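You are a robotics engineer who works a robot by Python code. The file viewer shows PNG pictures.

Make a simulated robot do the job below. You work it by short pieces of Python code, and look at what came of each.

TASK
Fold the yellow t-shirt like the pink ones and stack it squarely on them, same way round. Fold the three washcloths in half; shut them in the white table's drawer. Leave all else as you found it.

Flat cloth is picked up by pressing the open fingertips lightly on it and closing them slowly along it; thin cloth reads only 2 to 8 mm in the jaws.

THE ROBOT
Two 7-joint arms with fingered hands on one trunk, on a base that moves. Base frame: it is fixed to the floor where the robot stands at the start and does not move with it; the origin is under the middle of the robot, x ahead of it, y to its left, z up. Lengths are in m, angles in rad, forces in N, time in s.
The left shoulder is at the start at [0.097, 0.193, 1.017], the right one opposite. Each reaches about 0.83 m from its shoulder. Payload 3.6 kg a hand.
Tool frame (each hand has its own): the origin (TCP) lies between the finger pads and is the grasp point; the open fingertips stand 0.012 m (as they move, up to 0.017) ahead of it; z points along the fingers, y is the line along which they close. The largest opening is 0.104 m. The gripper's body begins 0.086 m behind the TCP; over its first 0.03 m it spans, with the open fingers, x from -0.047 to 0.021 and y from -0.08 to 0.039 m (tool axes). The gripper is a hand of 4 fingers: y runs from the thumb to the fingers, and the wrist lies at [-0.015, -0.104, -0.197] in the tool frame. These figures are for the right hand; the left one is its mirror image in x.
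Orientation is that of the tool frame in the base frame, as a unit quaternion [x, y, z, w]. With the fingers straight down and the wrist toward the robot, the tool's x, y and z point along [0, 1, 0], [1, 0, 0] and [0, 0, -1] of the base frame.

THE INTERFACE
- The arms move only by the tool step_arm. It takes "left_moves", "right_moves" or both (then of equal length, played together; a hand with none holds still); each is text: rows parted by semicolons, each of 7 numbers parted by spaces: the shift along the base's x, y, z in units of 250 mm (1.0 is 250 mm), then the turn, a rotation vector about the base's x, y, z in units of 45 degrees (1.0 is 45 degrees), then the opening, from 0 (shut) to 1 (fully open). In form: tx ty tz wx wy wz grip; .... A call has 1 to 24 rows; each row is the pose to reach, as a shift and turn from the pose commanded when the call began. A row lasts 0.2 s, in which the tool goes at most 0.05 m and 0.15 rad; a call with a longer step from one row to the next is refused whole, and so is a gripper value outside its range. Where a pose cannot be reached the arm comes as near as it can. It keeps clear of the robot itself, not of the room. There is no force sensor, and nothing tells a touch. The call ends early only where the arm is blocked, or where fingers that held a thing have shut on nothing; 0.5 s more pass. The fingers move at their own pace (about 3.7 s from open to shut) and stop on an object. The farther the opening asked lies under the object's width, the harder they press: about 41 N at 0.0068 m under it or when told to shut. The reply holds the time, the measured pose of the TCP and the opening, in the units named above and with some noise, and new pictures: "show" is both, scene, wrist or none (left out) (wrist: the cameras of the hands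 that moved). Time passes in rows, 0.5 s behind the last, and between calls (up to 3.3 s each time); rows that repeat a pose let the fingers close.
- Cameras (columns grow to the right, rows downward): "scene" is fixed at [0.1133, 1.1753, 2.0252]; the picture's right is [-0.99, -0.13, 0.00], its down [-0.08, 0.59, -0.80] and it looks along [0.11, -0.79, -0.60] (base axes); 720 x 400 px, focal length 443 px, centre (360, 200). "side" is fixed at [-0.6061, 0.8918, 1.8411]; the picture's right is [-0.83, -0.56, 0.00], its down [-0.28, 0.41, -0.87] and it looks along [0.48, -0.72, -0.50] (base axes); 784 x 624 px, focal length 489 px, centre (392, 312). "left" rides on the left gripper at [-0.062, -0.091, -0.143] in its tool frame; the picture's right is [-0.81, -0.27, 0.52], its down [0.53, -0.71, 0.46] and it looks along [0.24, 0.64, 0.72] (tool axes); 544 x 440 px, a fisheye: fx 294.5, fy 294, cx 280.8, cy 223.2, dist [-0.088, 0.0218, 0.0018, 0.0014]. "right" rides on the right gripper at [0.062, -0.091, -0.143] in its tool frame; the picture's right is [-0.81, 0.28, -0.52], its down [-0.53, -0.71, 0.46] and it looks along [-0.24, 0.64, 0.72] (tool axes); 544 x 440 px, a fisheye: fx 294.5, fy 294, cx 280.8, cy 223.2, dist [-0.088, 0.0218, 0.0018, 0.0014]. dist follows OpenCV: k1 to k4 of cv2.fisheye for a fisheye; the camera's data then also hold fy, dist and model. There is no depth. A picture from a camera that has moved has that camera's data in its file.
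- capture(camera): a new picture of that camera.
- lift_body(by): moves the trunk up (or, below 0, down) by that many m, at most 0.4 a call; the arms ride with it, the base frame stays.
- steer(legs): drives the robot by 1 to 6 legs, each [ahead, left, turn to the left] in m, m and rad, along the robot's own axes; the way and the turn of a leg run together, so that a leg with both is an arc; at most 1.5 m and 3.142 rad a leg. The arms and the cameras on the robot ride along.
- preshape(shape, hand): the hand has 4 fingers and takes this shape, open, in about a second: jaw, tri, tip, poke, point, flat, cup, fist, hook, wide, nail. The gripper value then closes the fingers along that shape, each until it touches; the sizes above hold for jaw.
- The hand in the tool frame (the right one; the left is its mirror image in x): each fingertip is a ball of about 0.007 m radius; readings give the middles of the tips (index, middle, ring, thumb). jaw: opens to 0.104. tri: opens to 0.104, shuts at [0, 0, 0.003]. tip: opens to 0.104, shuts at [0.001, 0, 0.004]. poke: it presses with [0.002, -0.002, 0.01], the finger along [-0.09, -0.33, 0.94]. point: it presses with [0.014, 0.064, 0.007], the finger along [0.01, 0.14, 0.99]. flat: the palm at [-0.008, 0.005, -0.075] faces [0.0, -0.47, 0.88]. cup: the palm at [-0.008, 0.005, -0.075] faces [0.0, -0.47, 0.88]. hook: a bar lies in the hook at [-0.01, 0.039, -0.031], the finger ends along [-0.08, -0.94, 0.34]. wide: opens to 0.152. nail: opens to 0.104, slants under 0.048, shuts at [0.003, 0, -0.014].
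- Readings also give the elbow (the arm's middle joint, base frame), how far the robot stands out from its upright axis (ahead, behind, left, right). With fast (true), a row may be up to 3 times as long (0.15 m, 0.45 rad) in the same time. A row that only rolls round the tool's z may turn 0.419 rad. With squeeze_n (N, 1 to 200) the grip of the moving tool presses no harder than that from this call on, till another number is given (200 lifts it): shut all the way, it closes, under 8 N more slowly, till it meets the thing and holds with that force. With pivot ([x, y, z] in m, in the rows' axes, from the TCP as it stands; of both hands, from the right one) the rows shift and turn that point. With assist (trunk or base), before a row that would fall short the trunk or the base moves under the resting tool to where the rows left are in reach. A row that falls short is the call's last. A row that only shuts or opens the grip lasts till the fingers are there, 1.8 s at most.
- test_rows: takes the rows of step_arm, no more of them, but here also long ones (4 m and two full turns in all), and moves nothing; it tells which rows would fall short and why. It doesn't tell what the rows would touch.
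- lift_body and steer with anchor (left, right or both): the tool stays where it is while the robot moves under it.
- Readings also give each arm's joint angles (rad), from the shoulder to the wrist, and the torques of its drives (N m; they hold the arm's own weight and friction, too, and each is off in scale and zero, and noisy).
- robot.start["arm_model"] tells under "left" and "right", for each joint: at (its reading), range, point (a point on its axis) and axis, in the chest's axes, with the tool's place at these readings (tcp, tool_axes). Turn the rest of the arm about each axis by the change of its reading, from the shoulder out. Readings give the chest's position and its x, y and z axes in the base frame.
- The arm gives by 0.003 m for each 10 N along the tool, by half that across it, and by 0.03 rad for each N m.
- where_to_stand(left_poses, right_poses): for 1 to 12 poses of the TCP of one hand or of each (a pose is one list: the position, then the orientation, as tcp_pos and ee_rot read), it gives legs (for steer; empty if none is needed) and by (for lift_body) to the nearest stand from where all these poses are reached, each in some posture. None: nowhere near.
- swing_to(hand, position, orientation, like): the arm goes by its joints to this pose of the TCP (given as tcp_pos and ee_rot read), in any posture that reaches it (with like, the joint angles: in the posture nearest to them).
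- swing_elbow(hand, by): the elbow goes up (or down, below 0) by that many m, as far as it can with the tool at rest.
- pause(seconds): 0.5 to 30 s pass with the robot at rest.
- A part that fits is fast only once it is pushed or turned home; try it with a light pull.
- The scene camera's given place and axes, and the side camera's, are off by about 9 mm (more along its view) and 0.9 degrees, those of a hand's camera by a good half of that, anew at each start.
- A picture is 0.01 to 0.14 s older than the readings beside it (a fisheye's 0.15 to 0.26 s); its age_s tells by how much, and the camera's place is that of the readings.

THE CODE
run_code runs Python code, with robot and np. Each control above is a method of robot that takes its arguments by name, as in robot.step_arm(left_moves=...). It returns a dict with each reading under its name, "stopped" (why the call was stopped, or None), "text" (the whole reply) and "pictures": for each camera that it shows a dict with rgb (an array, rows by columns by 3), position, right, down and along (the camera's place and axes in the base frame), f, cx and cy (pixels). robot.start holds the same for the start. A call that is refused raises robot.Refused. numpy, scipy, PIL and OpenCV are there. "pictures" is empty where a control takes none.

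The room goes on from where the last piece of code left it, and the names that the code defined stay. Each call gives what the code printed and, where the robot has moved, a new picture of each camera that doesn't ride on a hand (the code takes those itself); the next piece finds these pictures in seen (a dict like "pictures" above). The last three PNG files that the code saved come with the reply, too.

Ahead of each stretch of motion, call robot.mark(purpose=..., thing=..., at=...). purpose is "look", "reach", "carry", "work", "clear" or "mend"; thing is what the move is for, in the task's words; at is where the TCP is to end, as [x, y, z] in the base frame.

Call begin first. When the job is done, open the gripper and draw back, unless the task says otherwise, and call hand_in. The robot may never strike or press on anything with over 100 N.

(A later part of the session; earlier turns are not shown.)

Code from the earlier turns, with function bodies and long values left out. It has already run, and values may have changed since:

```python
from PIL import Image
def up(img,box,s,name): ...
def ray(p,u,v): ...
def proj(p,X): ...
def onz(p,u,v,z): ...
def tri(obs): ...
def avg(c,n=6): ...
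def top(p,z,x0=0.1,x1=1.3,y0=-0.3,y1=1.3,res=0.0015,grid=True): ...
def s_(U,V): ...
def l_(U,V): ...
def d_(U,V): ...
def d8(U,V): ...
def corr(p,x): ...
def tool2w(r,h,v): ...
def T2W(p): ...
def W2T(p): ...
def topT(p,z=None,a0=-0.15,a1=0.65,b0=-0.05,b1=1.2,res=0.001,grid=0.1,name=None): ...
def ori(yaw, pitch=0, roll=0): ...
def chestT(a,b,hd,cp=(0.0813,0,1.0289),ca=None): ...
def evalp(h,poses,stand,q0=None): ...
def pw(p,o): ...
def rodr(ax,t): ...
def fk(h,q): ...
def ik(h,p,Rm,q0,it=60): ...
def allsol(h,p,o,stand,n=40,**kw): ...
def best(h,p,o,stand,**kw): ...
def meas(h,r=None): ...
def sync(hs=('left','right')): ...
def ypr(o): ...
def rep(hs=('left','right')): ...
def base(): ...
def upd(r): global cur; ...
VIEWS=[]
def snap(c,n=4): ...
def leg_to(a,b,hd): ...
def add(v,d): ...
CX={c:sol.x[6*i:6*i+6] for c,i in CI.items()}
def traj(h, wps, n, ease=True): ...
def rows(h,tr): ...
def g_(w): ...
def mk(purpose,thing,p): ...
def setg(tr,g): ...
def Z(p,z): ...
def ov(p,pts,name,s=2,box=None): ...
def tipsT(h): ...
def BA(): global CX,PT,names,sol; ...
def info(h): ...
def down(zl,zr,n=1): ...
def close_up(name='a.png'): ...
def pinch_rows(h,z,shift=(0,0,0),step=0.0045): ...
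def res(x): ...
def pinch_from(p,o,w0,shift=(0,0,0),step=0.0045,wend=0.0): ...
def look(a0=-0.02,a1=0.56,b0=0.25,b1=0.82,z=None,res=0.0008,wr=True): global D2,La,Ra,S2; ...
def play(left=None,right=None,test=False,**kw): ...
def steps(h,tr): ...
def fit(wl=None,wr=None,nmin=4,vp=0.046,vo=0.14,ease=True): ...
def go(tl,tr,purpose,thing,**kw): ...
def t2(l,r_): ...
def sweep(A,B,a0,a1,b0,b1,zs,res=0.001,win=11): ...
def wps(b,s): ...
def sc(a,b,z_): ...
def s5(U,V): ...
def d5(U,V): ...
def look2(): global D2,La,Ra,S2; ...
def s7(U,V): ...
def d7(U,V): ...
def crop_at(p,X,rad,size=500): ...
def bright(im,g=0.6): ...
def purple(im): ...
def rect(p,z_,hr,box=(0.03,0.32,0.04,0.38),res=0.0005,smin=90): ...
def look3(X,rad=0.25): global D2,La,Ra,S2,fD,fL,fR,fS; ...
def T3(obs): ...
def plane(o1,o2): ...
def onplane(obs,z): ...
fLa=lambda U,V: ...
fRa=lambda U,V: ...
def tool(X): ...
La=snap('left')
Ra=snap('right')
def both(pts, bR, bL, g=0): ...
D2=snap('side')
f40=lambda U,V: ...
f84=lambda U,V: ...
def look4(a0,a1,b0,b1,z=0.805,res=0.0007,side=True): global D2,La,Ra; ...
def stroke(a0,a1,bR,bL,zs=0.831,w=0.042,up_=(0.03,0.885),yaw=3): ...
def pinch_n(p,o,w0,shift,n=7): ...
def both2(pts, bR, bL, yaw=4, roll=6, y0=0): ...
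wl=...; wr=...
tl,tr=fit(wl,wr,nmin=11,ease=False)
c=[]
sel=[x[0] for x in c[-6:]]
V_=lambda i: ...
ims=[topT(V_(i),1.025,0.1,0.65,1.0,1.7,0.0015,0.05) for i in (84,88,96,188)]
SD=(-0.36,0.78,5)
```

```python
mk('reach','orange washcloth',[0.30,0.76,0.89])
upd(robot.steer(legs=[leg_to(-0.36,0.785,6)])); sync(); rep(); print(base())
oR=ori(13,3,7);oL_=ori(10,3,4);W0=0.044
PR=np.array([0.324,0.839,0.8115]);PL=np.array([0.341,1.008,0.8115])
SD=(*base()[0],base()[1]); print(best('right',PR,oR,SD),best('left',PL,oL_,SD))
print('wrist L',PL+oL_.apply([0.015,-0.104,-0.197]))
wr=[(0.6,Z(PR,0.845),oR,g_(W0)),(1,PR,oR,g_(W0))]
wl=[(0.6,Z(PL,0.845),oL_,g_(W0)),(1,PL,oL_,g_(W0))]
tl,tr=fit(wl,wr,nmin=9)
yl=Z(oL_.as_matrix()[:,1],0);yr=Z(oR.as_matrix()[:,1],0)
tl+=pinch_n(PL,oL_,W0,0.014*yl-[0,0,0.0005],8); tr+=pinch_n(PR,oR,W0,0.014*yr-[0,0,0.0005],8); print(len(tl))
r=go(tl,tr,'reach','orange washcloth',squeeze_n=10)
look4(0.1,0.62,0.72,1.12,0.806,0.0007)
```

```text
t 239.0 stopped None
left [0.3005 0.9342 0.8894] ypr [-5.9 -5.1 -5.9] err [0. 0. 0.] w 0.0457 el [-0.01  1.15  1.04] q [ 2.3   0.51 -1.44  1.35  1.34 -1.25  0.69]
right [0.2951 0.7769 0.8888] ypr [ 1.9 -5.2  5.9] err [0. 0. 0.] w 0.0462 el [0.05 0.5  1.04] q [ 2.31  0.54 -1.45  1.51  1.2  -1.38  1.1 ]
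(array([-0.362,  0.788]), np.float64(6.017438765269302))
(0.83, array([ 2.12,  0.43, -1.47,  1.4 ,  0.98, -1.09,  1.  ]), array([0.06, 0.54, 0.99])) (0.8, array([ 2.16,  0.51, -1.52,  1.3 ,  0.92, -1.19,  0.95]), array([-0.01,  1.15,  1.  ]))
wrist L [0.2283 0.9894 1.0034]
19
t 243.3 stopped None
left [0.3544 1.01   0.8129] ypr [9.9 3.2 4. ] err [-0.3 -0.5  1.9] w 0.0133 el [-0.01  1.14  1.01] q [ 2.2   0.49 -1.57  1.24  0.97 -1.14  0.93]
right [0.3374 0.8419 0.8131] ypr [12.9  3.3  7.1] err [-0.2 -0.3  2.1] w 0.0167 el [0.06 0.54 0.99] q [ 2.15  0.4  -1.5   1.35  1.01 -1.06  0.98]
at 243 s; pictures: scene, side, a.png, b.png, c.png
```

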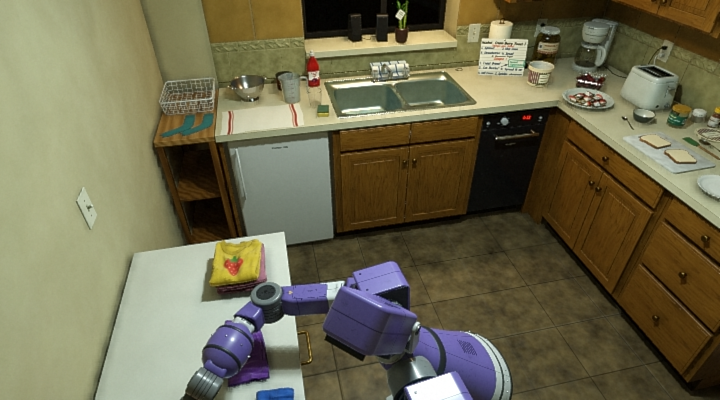

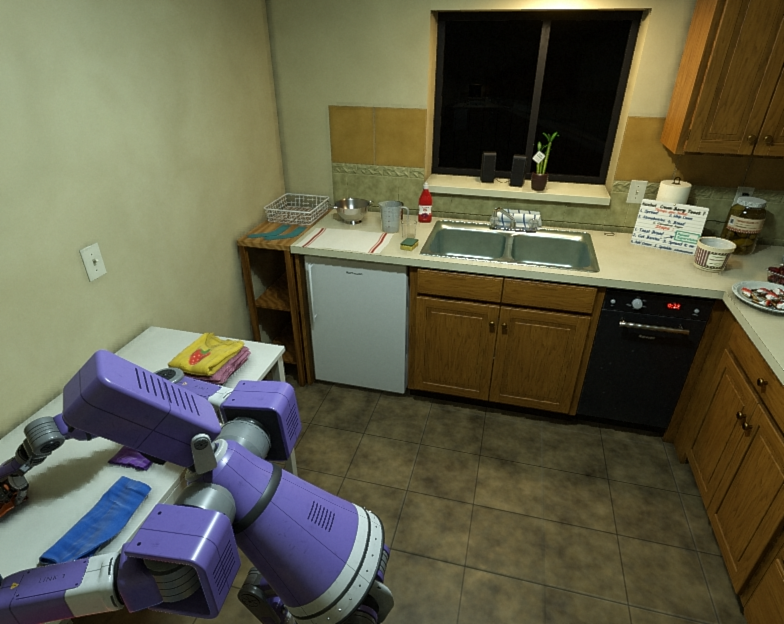

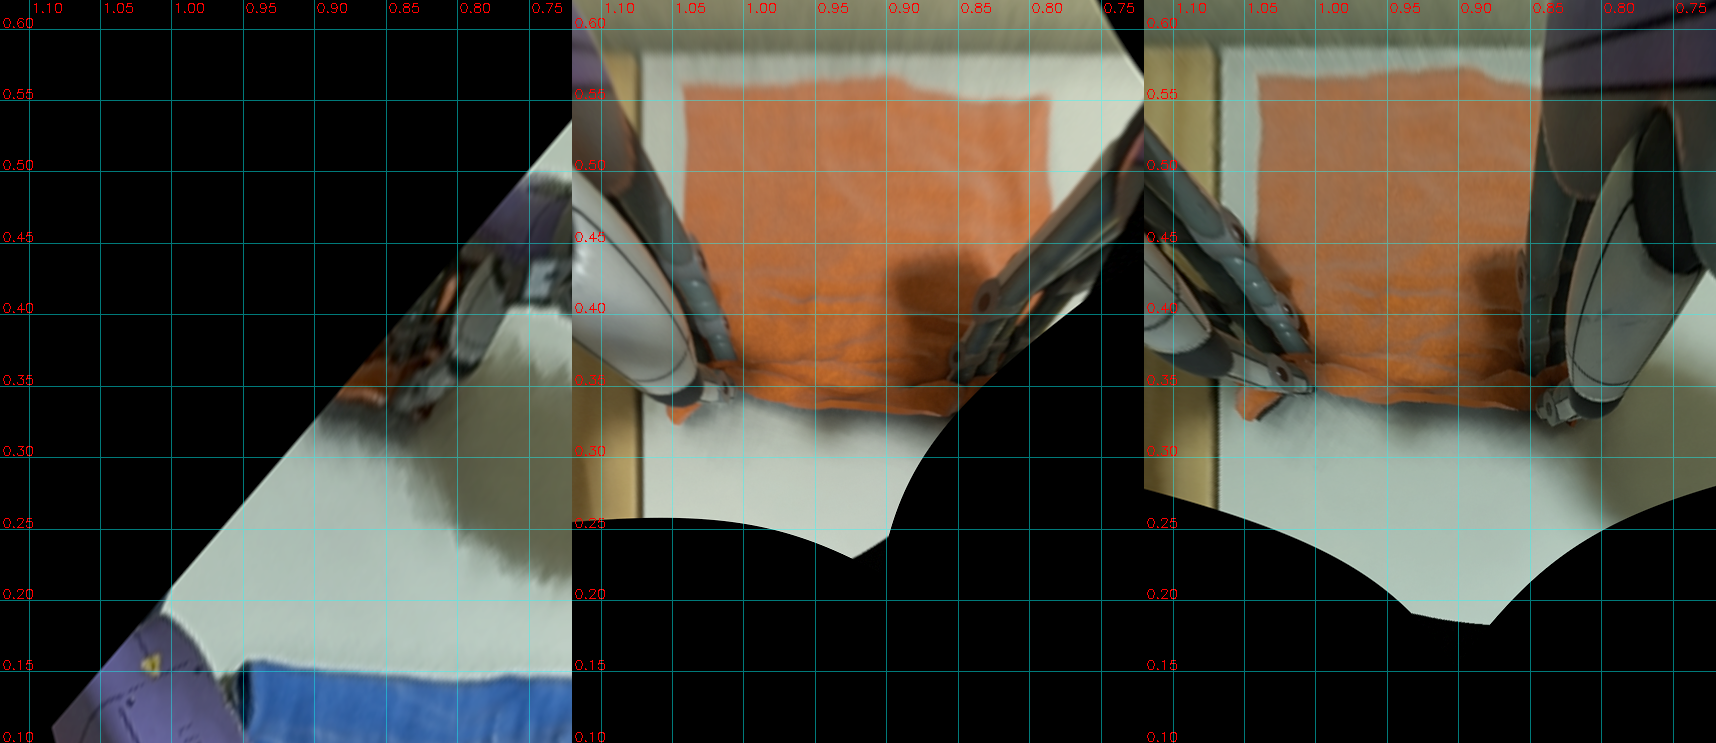

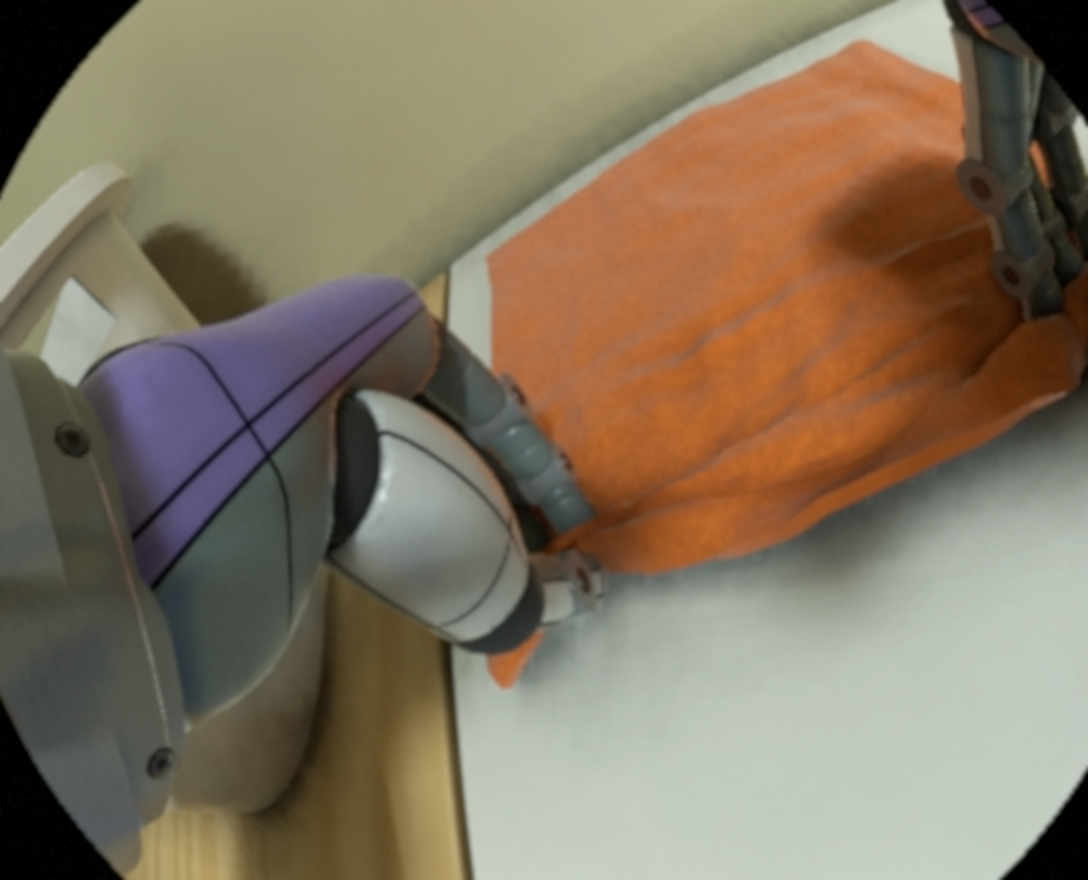

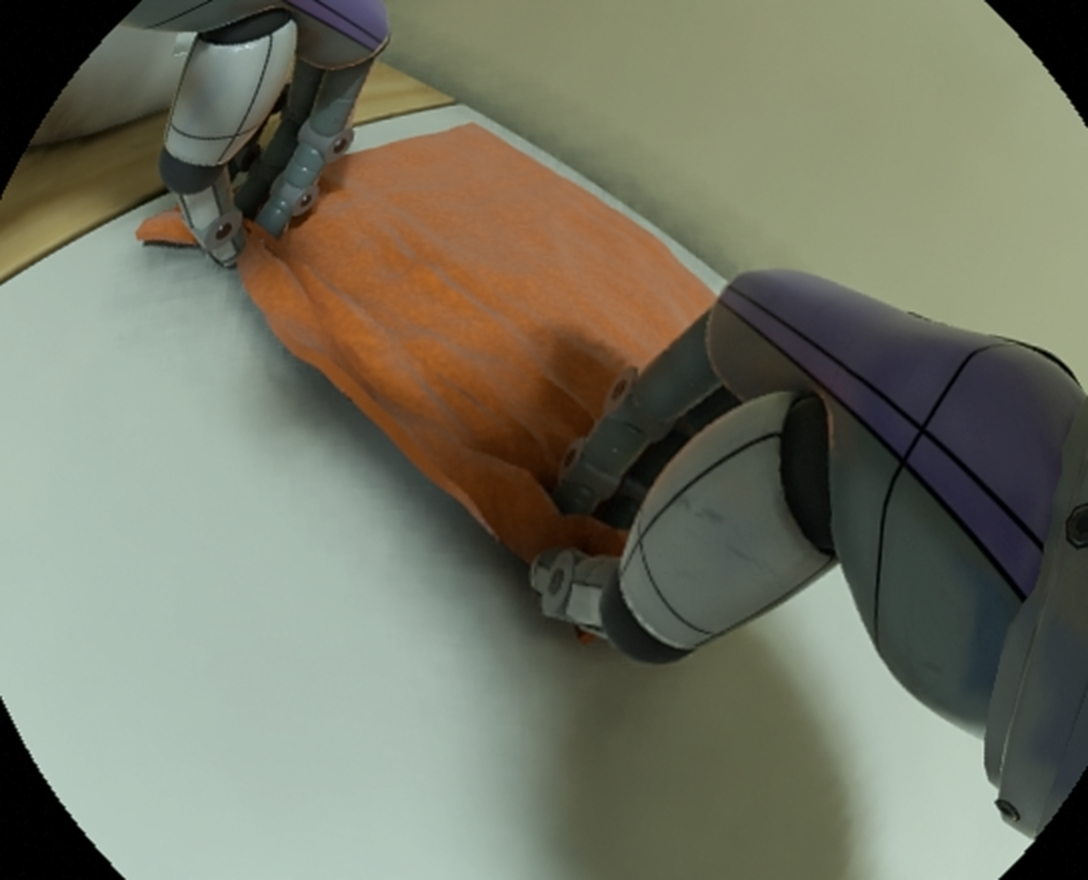

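```python
wr=[(0.25,[0.315,0.815,0.865],ori(10,5,6),0),(0.65,[0.24,0.765,0.975],ori(6,9,5),0),(1,[0.17,0.742,1.045],ori(5,12,4),0)]
wl=[(0.25,[0.328,0.983,0.865],ori(6,5,2),0),(0.65,[0.245,0.934,0.975],ori(-1,9,-2),0),(1,[0.17,0.912,1.045],ori(-5,12,-4),0)]
tl,tr=fit(wl,wr,nmin=16)
r=go(tl,tr,'work','orange washcloth',squeeze_n=10)
look4(0.0,0.42,0.62,1.12,0.806,0.0007)
i2,fD=crop_at(D2,[0.17,0.83,0.92],0.2,800); Image.fromarray(bright(i2,0.7)).save('a.png')
```

```text
t 247.0 stopped None
left [0.1695 0.9124 1.0452] ypr [-5.  12.2 -4.1] err [-0.5  0.4  0.2] w 0.0092 el [-0.07  1.2   1.11] q [ 2.57  0.74 -1.29  2.01  1.29 -1.48  1.12]
right [0.1699 0.7415 1.0457] ypr [ 5.1 12.   3.8] err [-0.1 -0.5  0.7] w 0.0126 el [0.   0.43 1.11] q [ 2.59  0.78 -1.27  2.09  1.26 -1.66  1.3 ]
at 249 s; pictures: scene, side, b.png, c.png, a.png
```

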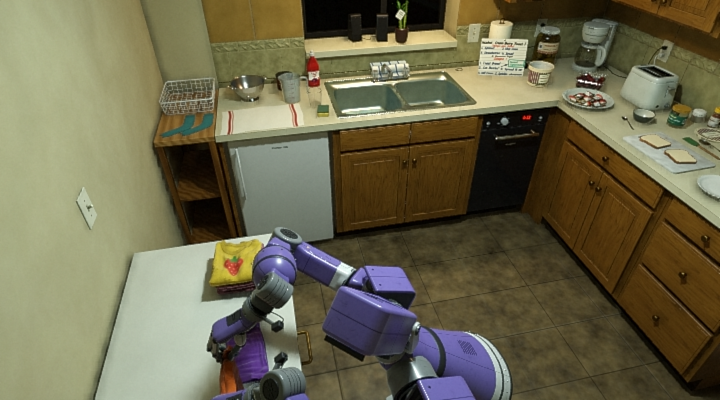

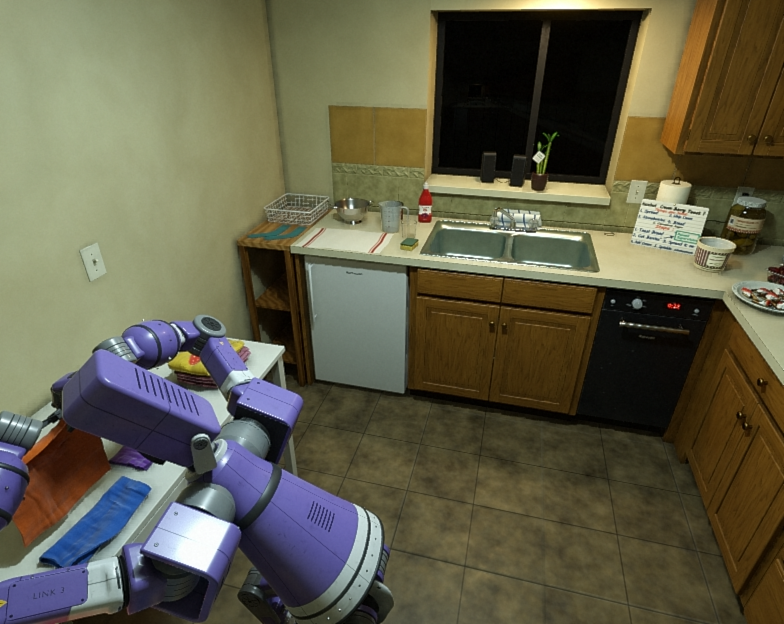

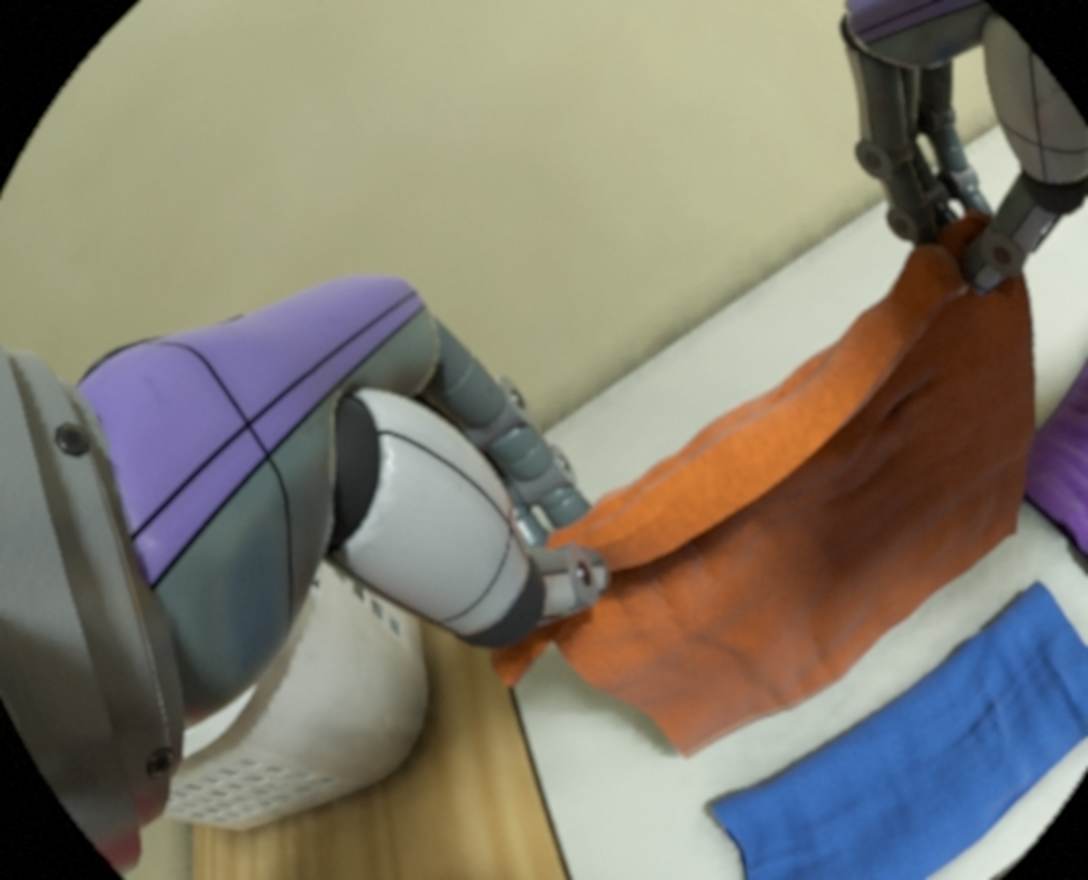

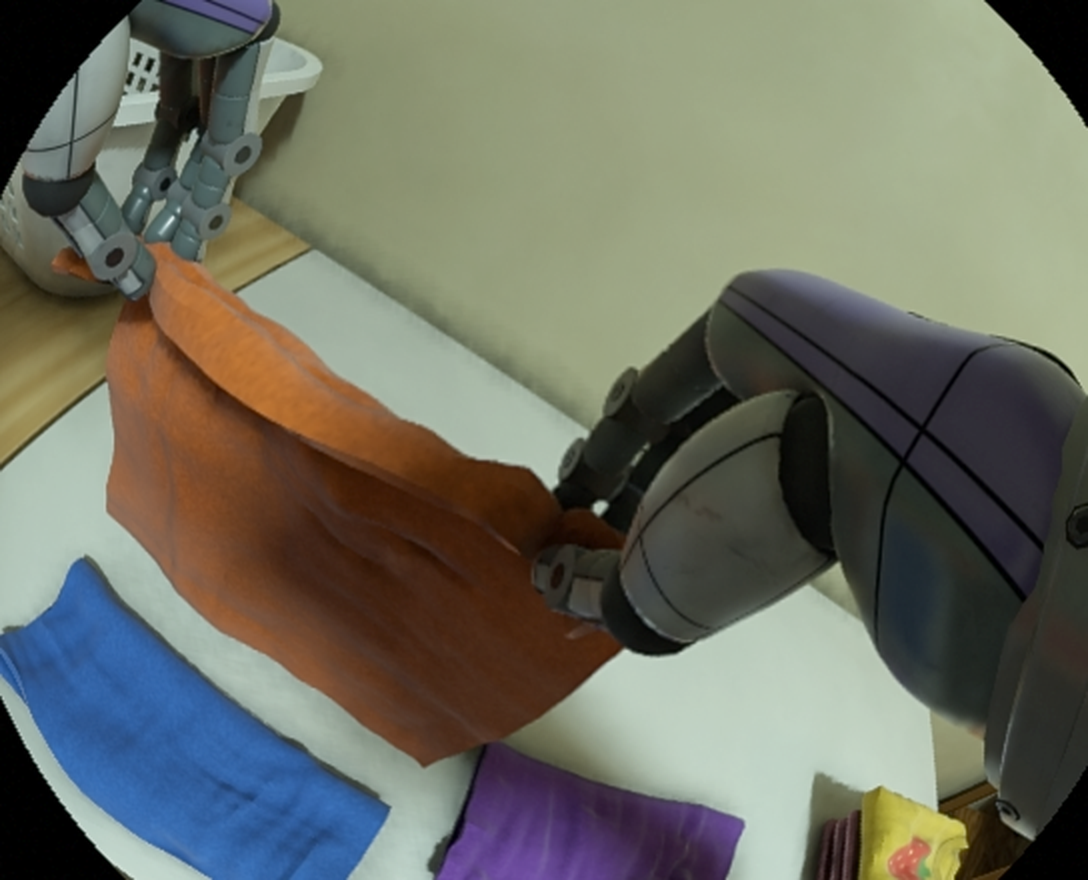

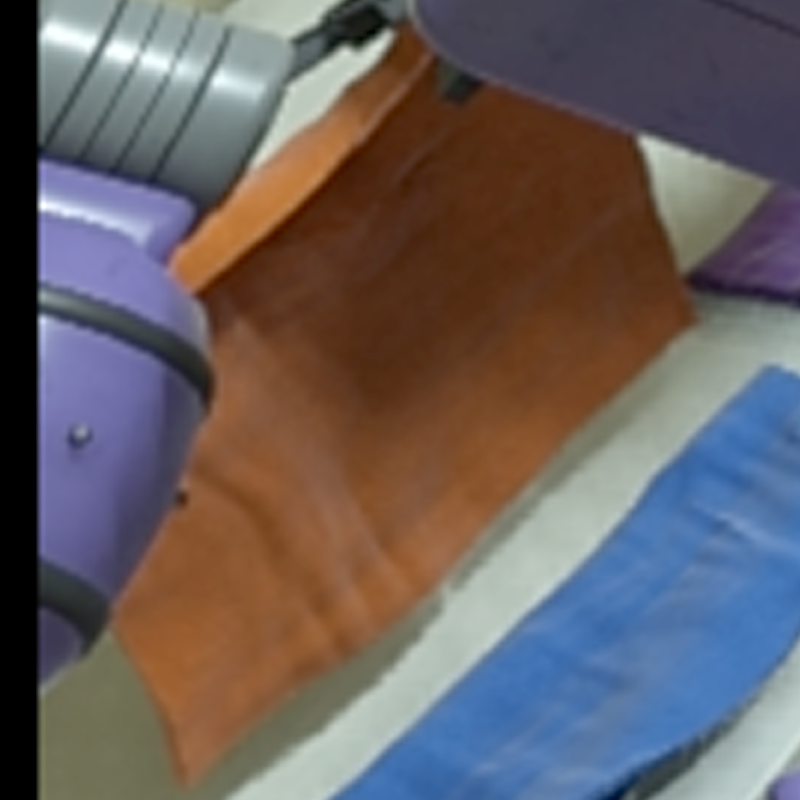

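```python
BR,_=T3([fD(696,318),(La,1017/2,531/2),(Ra,425/2,766/2)]);BL,_=T3([fD(187,790),(La,688/2,756/2),(Ra,108/2,510/2)]); print(BR,BL)
zc=1.045-(min(BR[2],BL[2])-0.803); print('contact at',zc)
wl,wr=both2([(0.2,0.168,0,zc-0.008,11,0),(0.45,0.215,0,zc-0.035,8,0),(0.75,0.285,0,0.925,3,0),(1,0.345,0,0.878,0,0)],0.742,0.912,5,4)
tl,tr=fit(wl,wr,nmin=15)
r=go(tl,tr,'work','orange washcloth',squeeze_n=10)
look4(0.0,0.45,0.62,1.05,0.807,0.0007)
```

```text
[0.16  0.709 0.842] [0.171 0.954 0.847]
contact at 1.006
t 252.3 stopped None
left [0.3445 0.912  0.8783] ypr [-4.9  0.1 -4.1] err [-0.5 -0.   0.3] w 0.0077 el [0.01 1.11 1.03] q [ 2.28  0.39 -1.47  1.19  1.24 -1.14  0.69]
right [0.3444 0.7417 0.8784] ypr [5.1 0.1 4. ] err [-0.6 -0.3  0.4] w 0.0124 el [0.05 0.49 1.03] q [ 2.26  0.57 -1.44  1.4   1.13 -1.25  0.9 ]
at 252 s; pictures: scene, side, a.png, b.png, c.png
```

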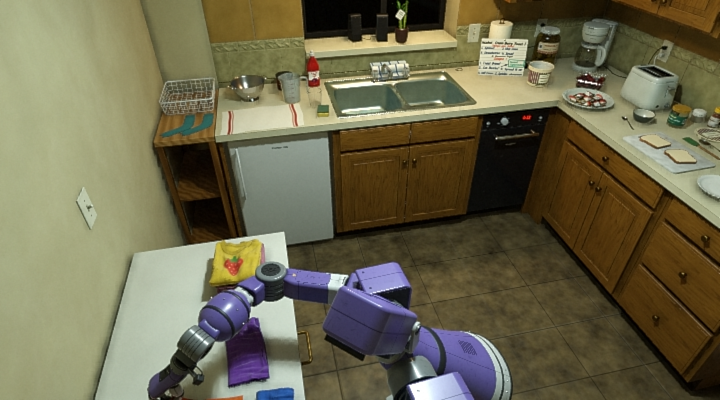

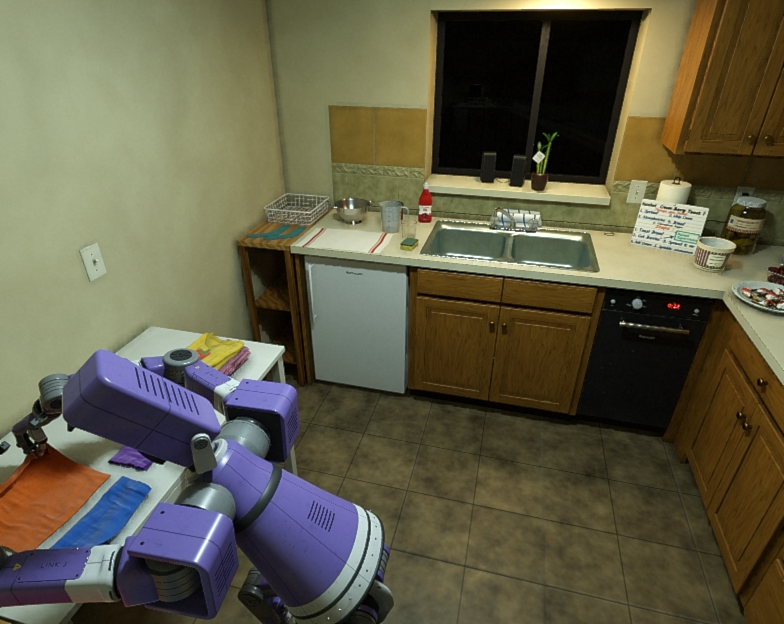

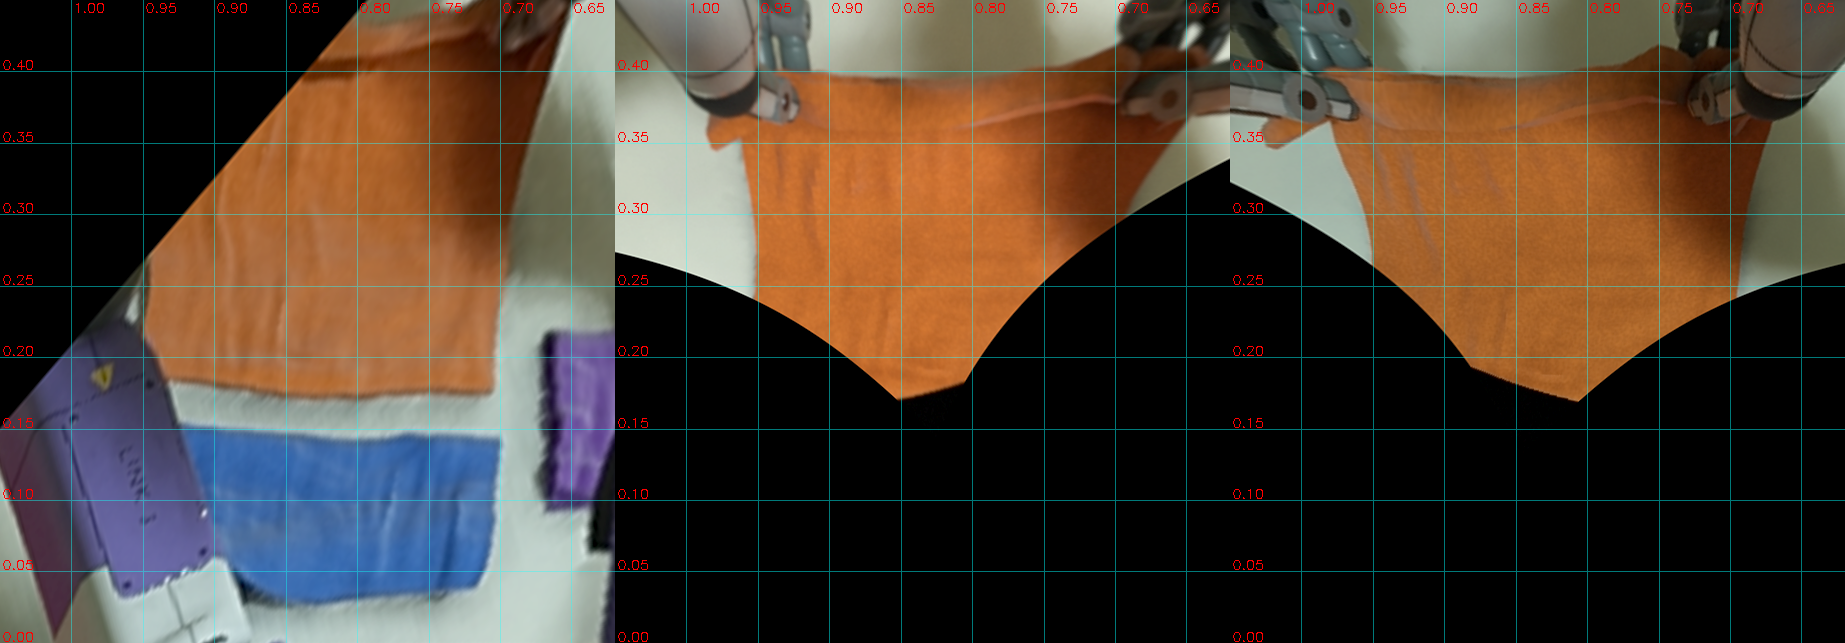

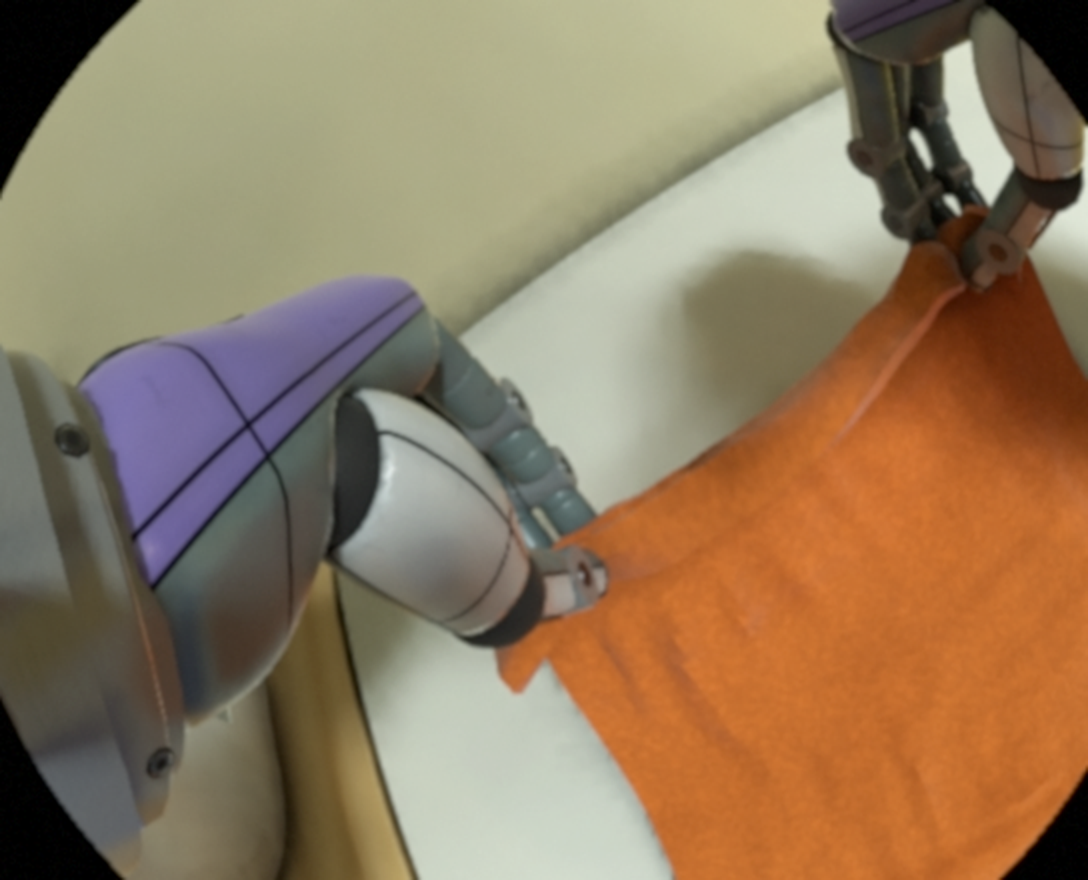

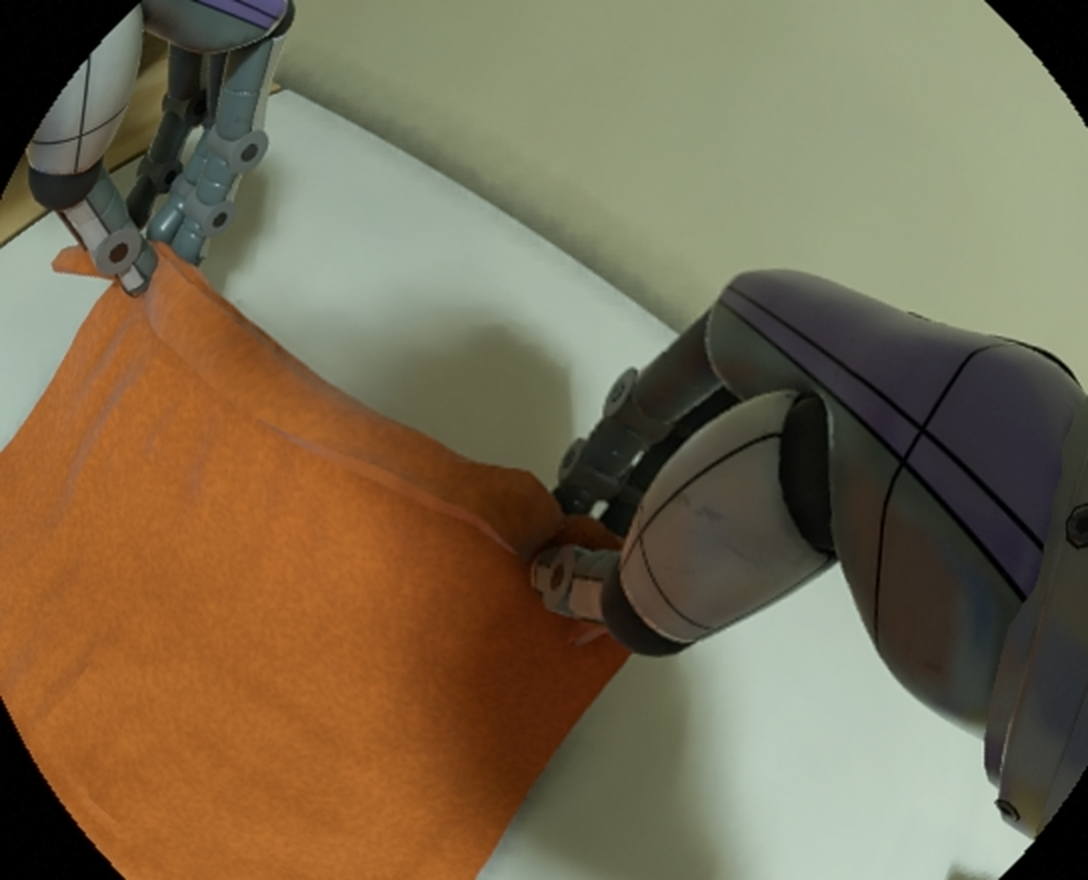

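```python
wr=[(0.35,[0.30,0.742,0.88],ori(4,-2,4),0),(0.72,[0.252,0.742,0.864],ori(3,-7,4),0),(1,[0.23,0.742,0.834],ori(2,-12,4),0)]
wl=[(0.35,[0.306,0.912,0.88],ori(-6,-2,-4),0),(0.72,[0.264,0.912,0.863],ori(-7,-7,-4),0),(1,[0.244,0.912,0.834],ori(-8,-12,-4),0)]
tl,tr=fit(wl,wr,nmin=10)
r=go(tl,tr,'work','orange washcloth',squeeze_n=10)
look4(0.0,0.40,0.62,1.05,0.809,0.0007)
```

```text
t 255.5 stopped None
left [0.2436 0.9116 0.8344] ypr [ -7.9 -12.1  -3.9] err [-0.4 -0.4  0.4] w 0.0078 el [-0.01  1.15  1.02] q [ 2.24  0.54 -1.5   1.54  1.32 -1.3   0.81]
right [0.229  0.7426 0.8353] ypr [  2.  -12.    4.2] err [-1.   0.6  1.3] w 0.0122 el [0.03 0.46 1.02] q [ 2.23  0.7  -1.48  1.77  1.23 -1.43  1.18]
at 256 s; pictures: scene, side, a.png, b.png, c.png
```

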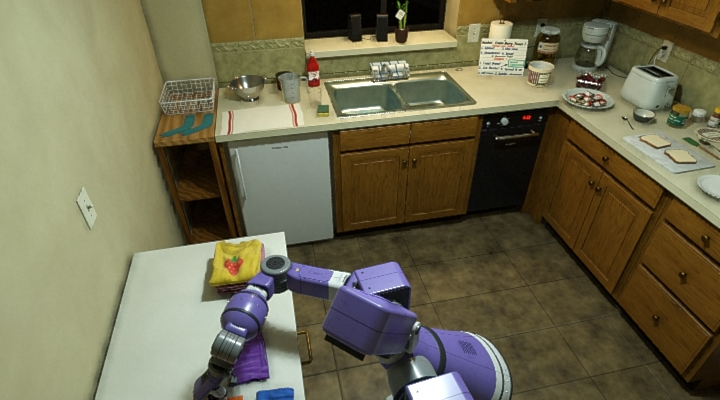

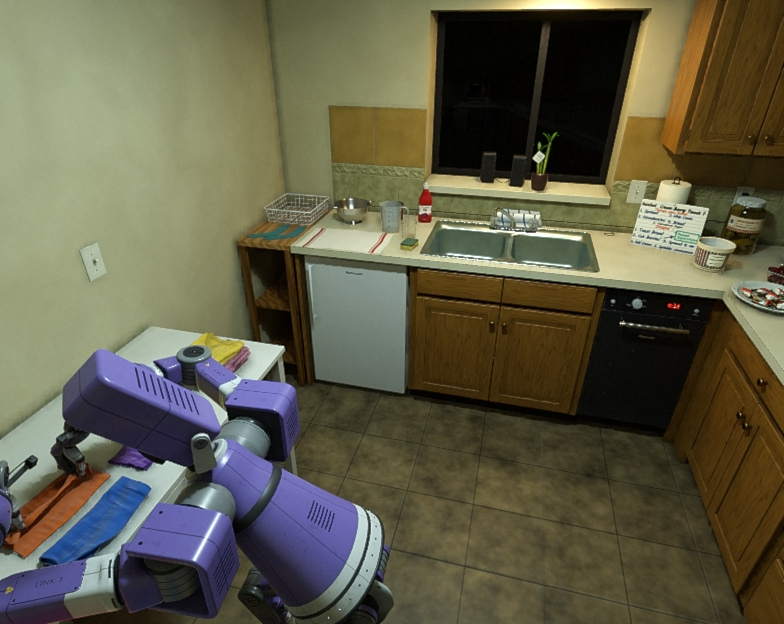

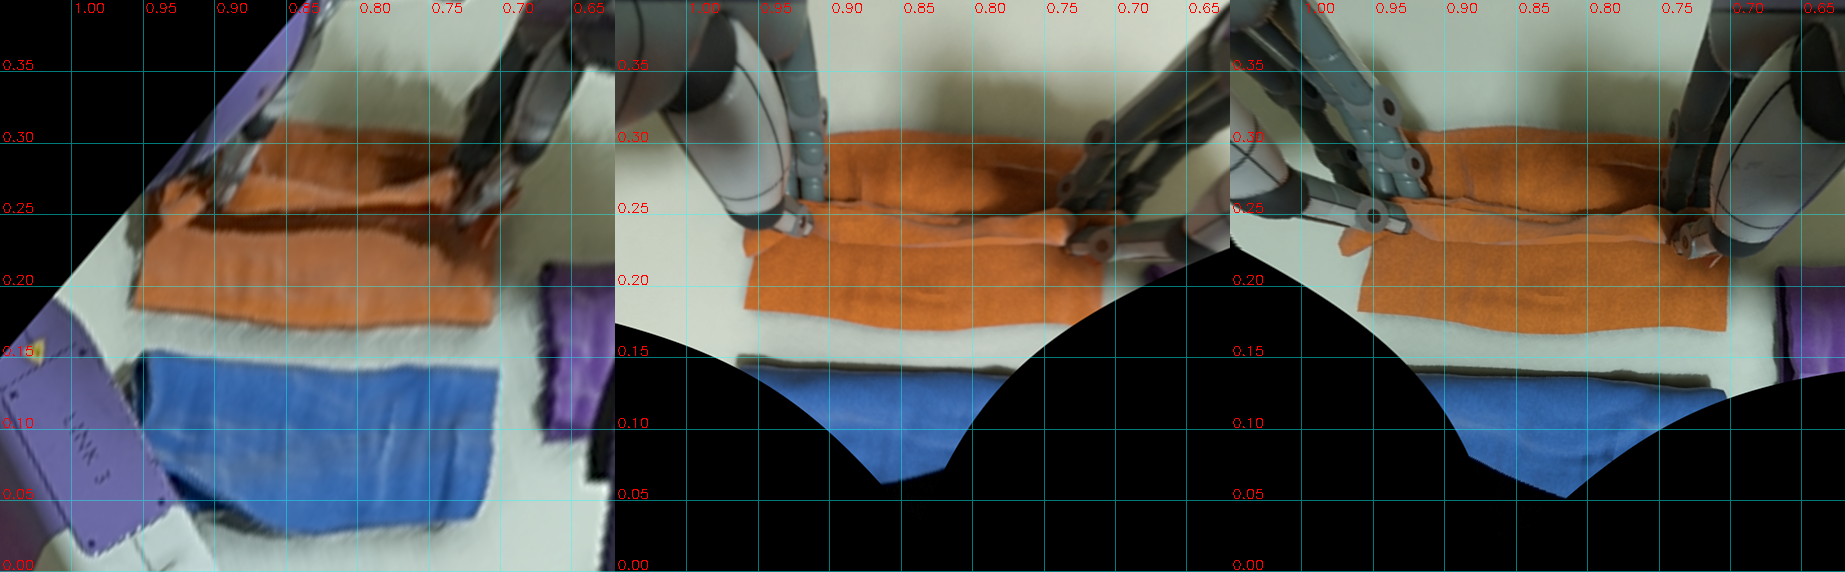

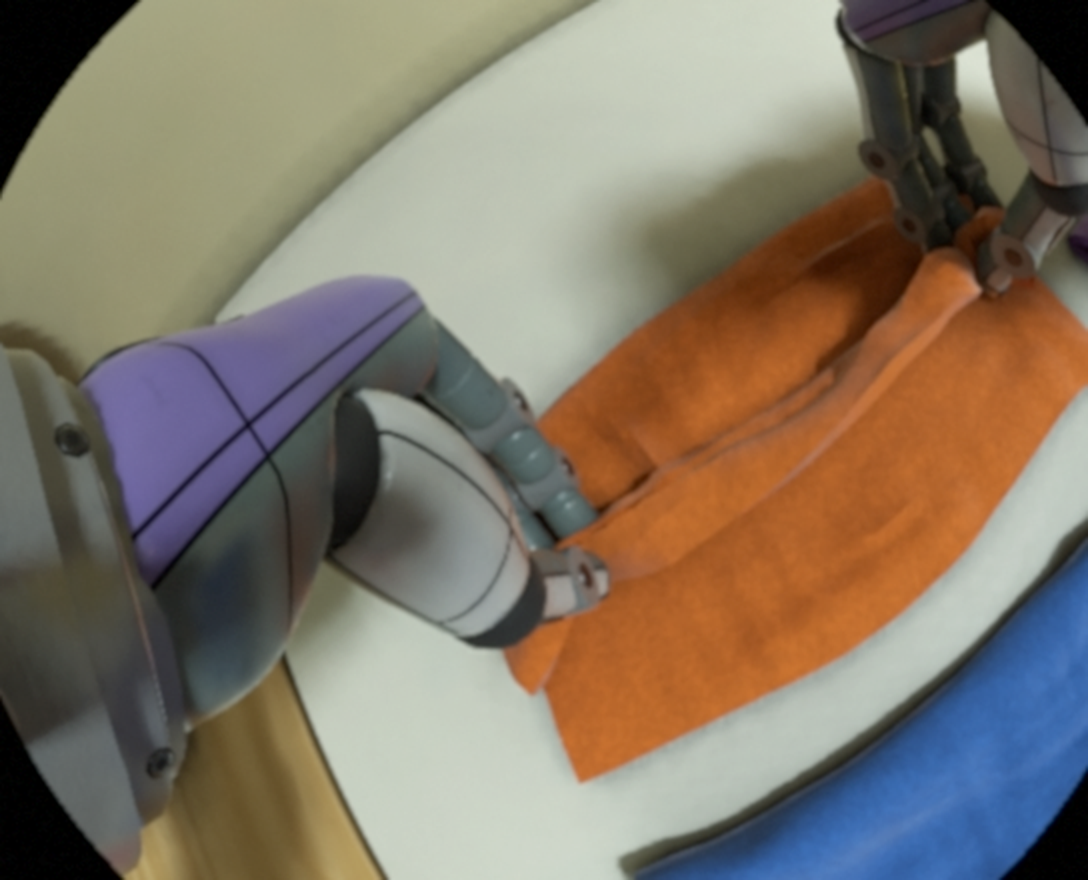

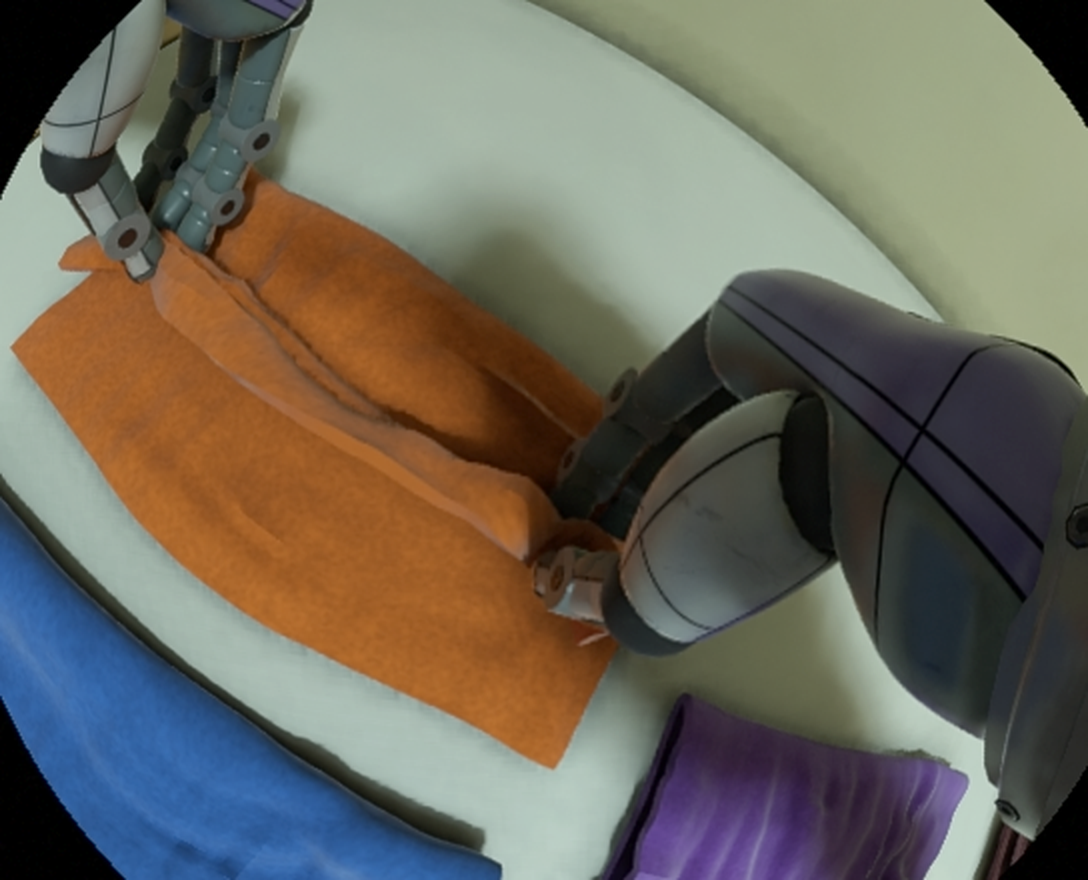

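```python
def rel(p,yaw,roll):
    p=np.array(p)
    return [(0.22,p+[-0.016,0,0.002],ori(yaw,-12,roll),0),(0.3,p+[-0.018,0,0.002],ori(yaw,-12,roll),g_(0.014)),(0.58,p+[-0.034,0,0.004],ori(yaw,-10,roll),g_(0.042)),(0.72,p+[-0.048,0,0.012],ori(yaw,-8,roll),g_(0.044)),(1,p+[-0.07,0,0.07],ori(yaw,-3,roll),g_(0.044))]
tl,tr=fit(rel([0.244,0.912,0.834],-8,-4),rel([0.23,0.742,0.834],2,4),nmin=15,ease=False)
tl=[(p,o,0 if i<3 else g) for i,(p,o,g) in enumerate(tl)];tr=[(p,o,0 if i<3 else g) for i,(p,o,g) in enumerate(tr)]
r=go(tl,tr,'clear','orange washcloth')
look4(0.0,0.40,0.62,1.05,0.811,0.0007)
```

```text
t 259.0 stopped None
left [0.1734 0.9121 0.9042] ypr [-8.  -2.8 -4. ] err [-0.6  0.1  0.2] w 0.044 el [-0.05  1.2   1.05] q [ 2.36  0.73 -1.44  1.98  1.28 -1.37  1.06]
right [0.1591 0.7423 0.9054] ypr [ 1.8 -2.8  4.1] err [-0.9  0.3  1.4] w 0.0422 el [0.01 0.43 1.05] q [ 2.36  0.8  -1.41  2.15  1.22 -1.58  1.43]
at 259 s; pictures: scene, side, a.png, b.png, c.png
```

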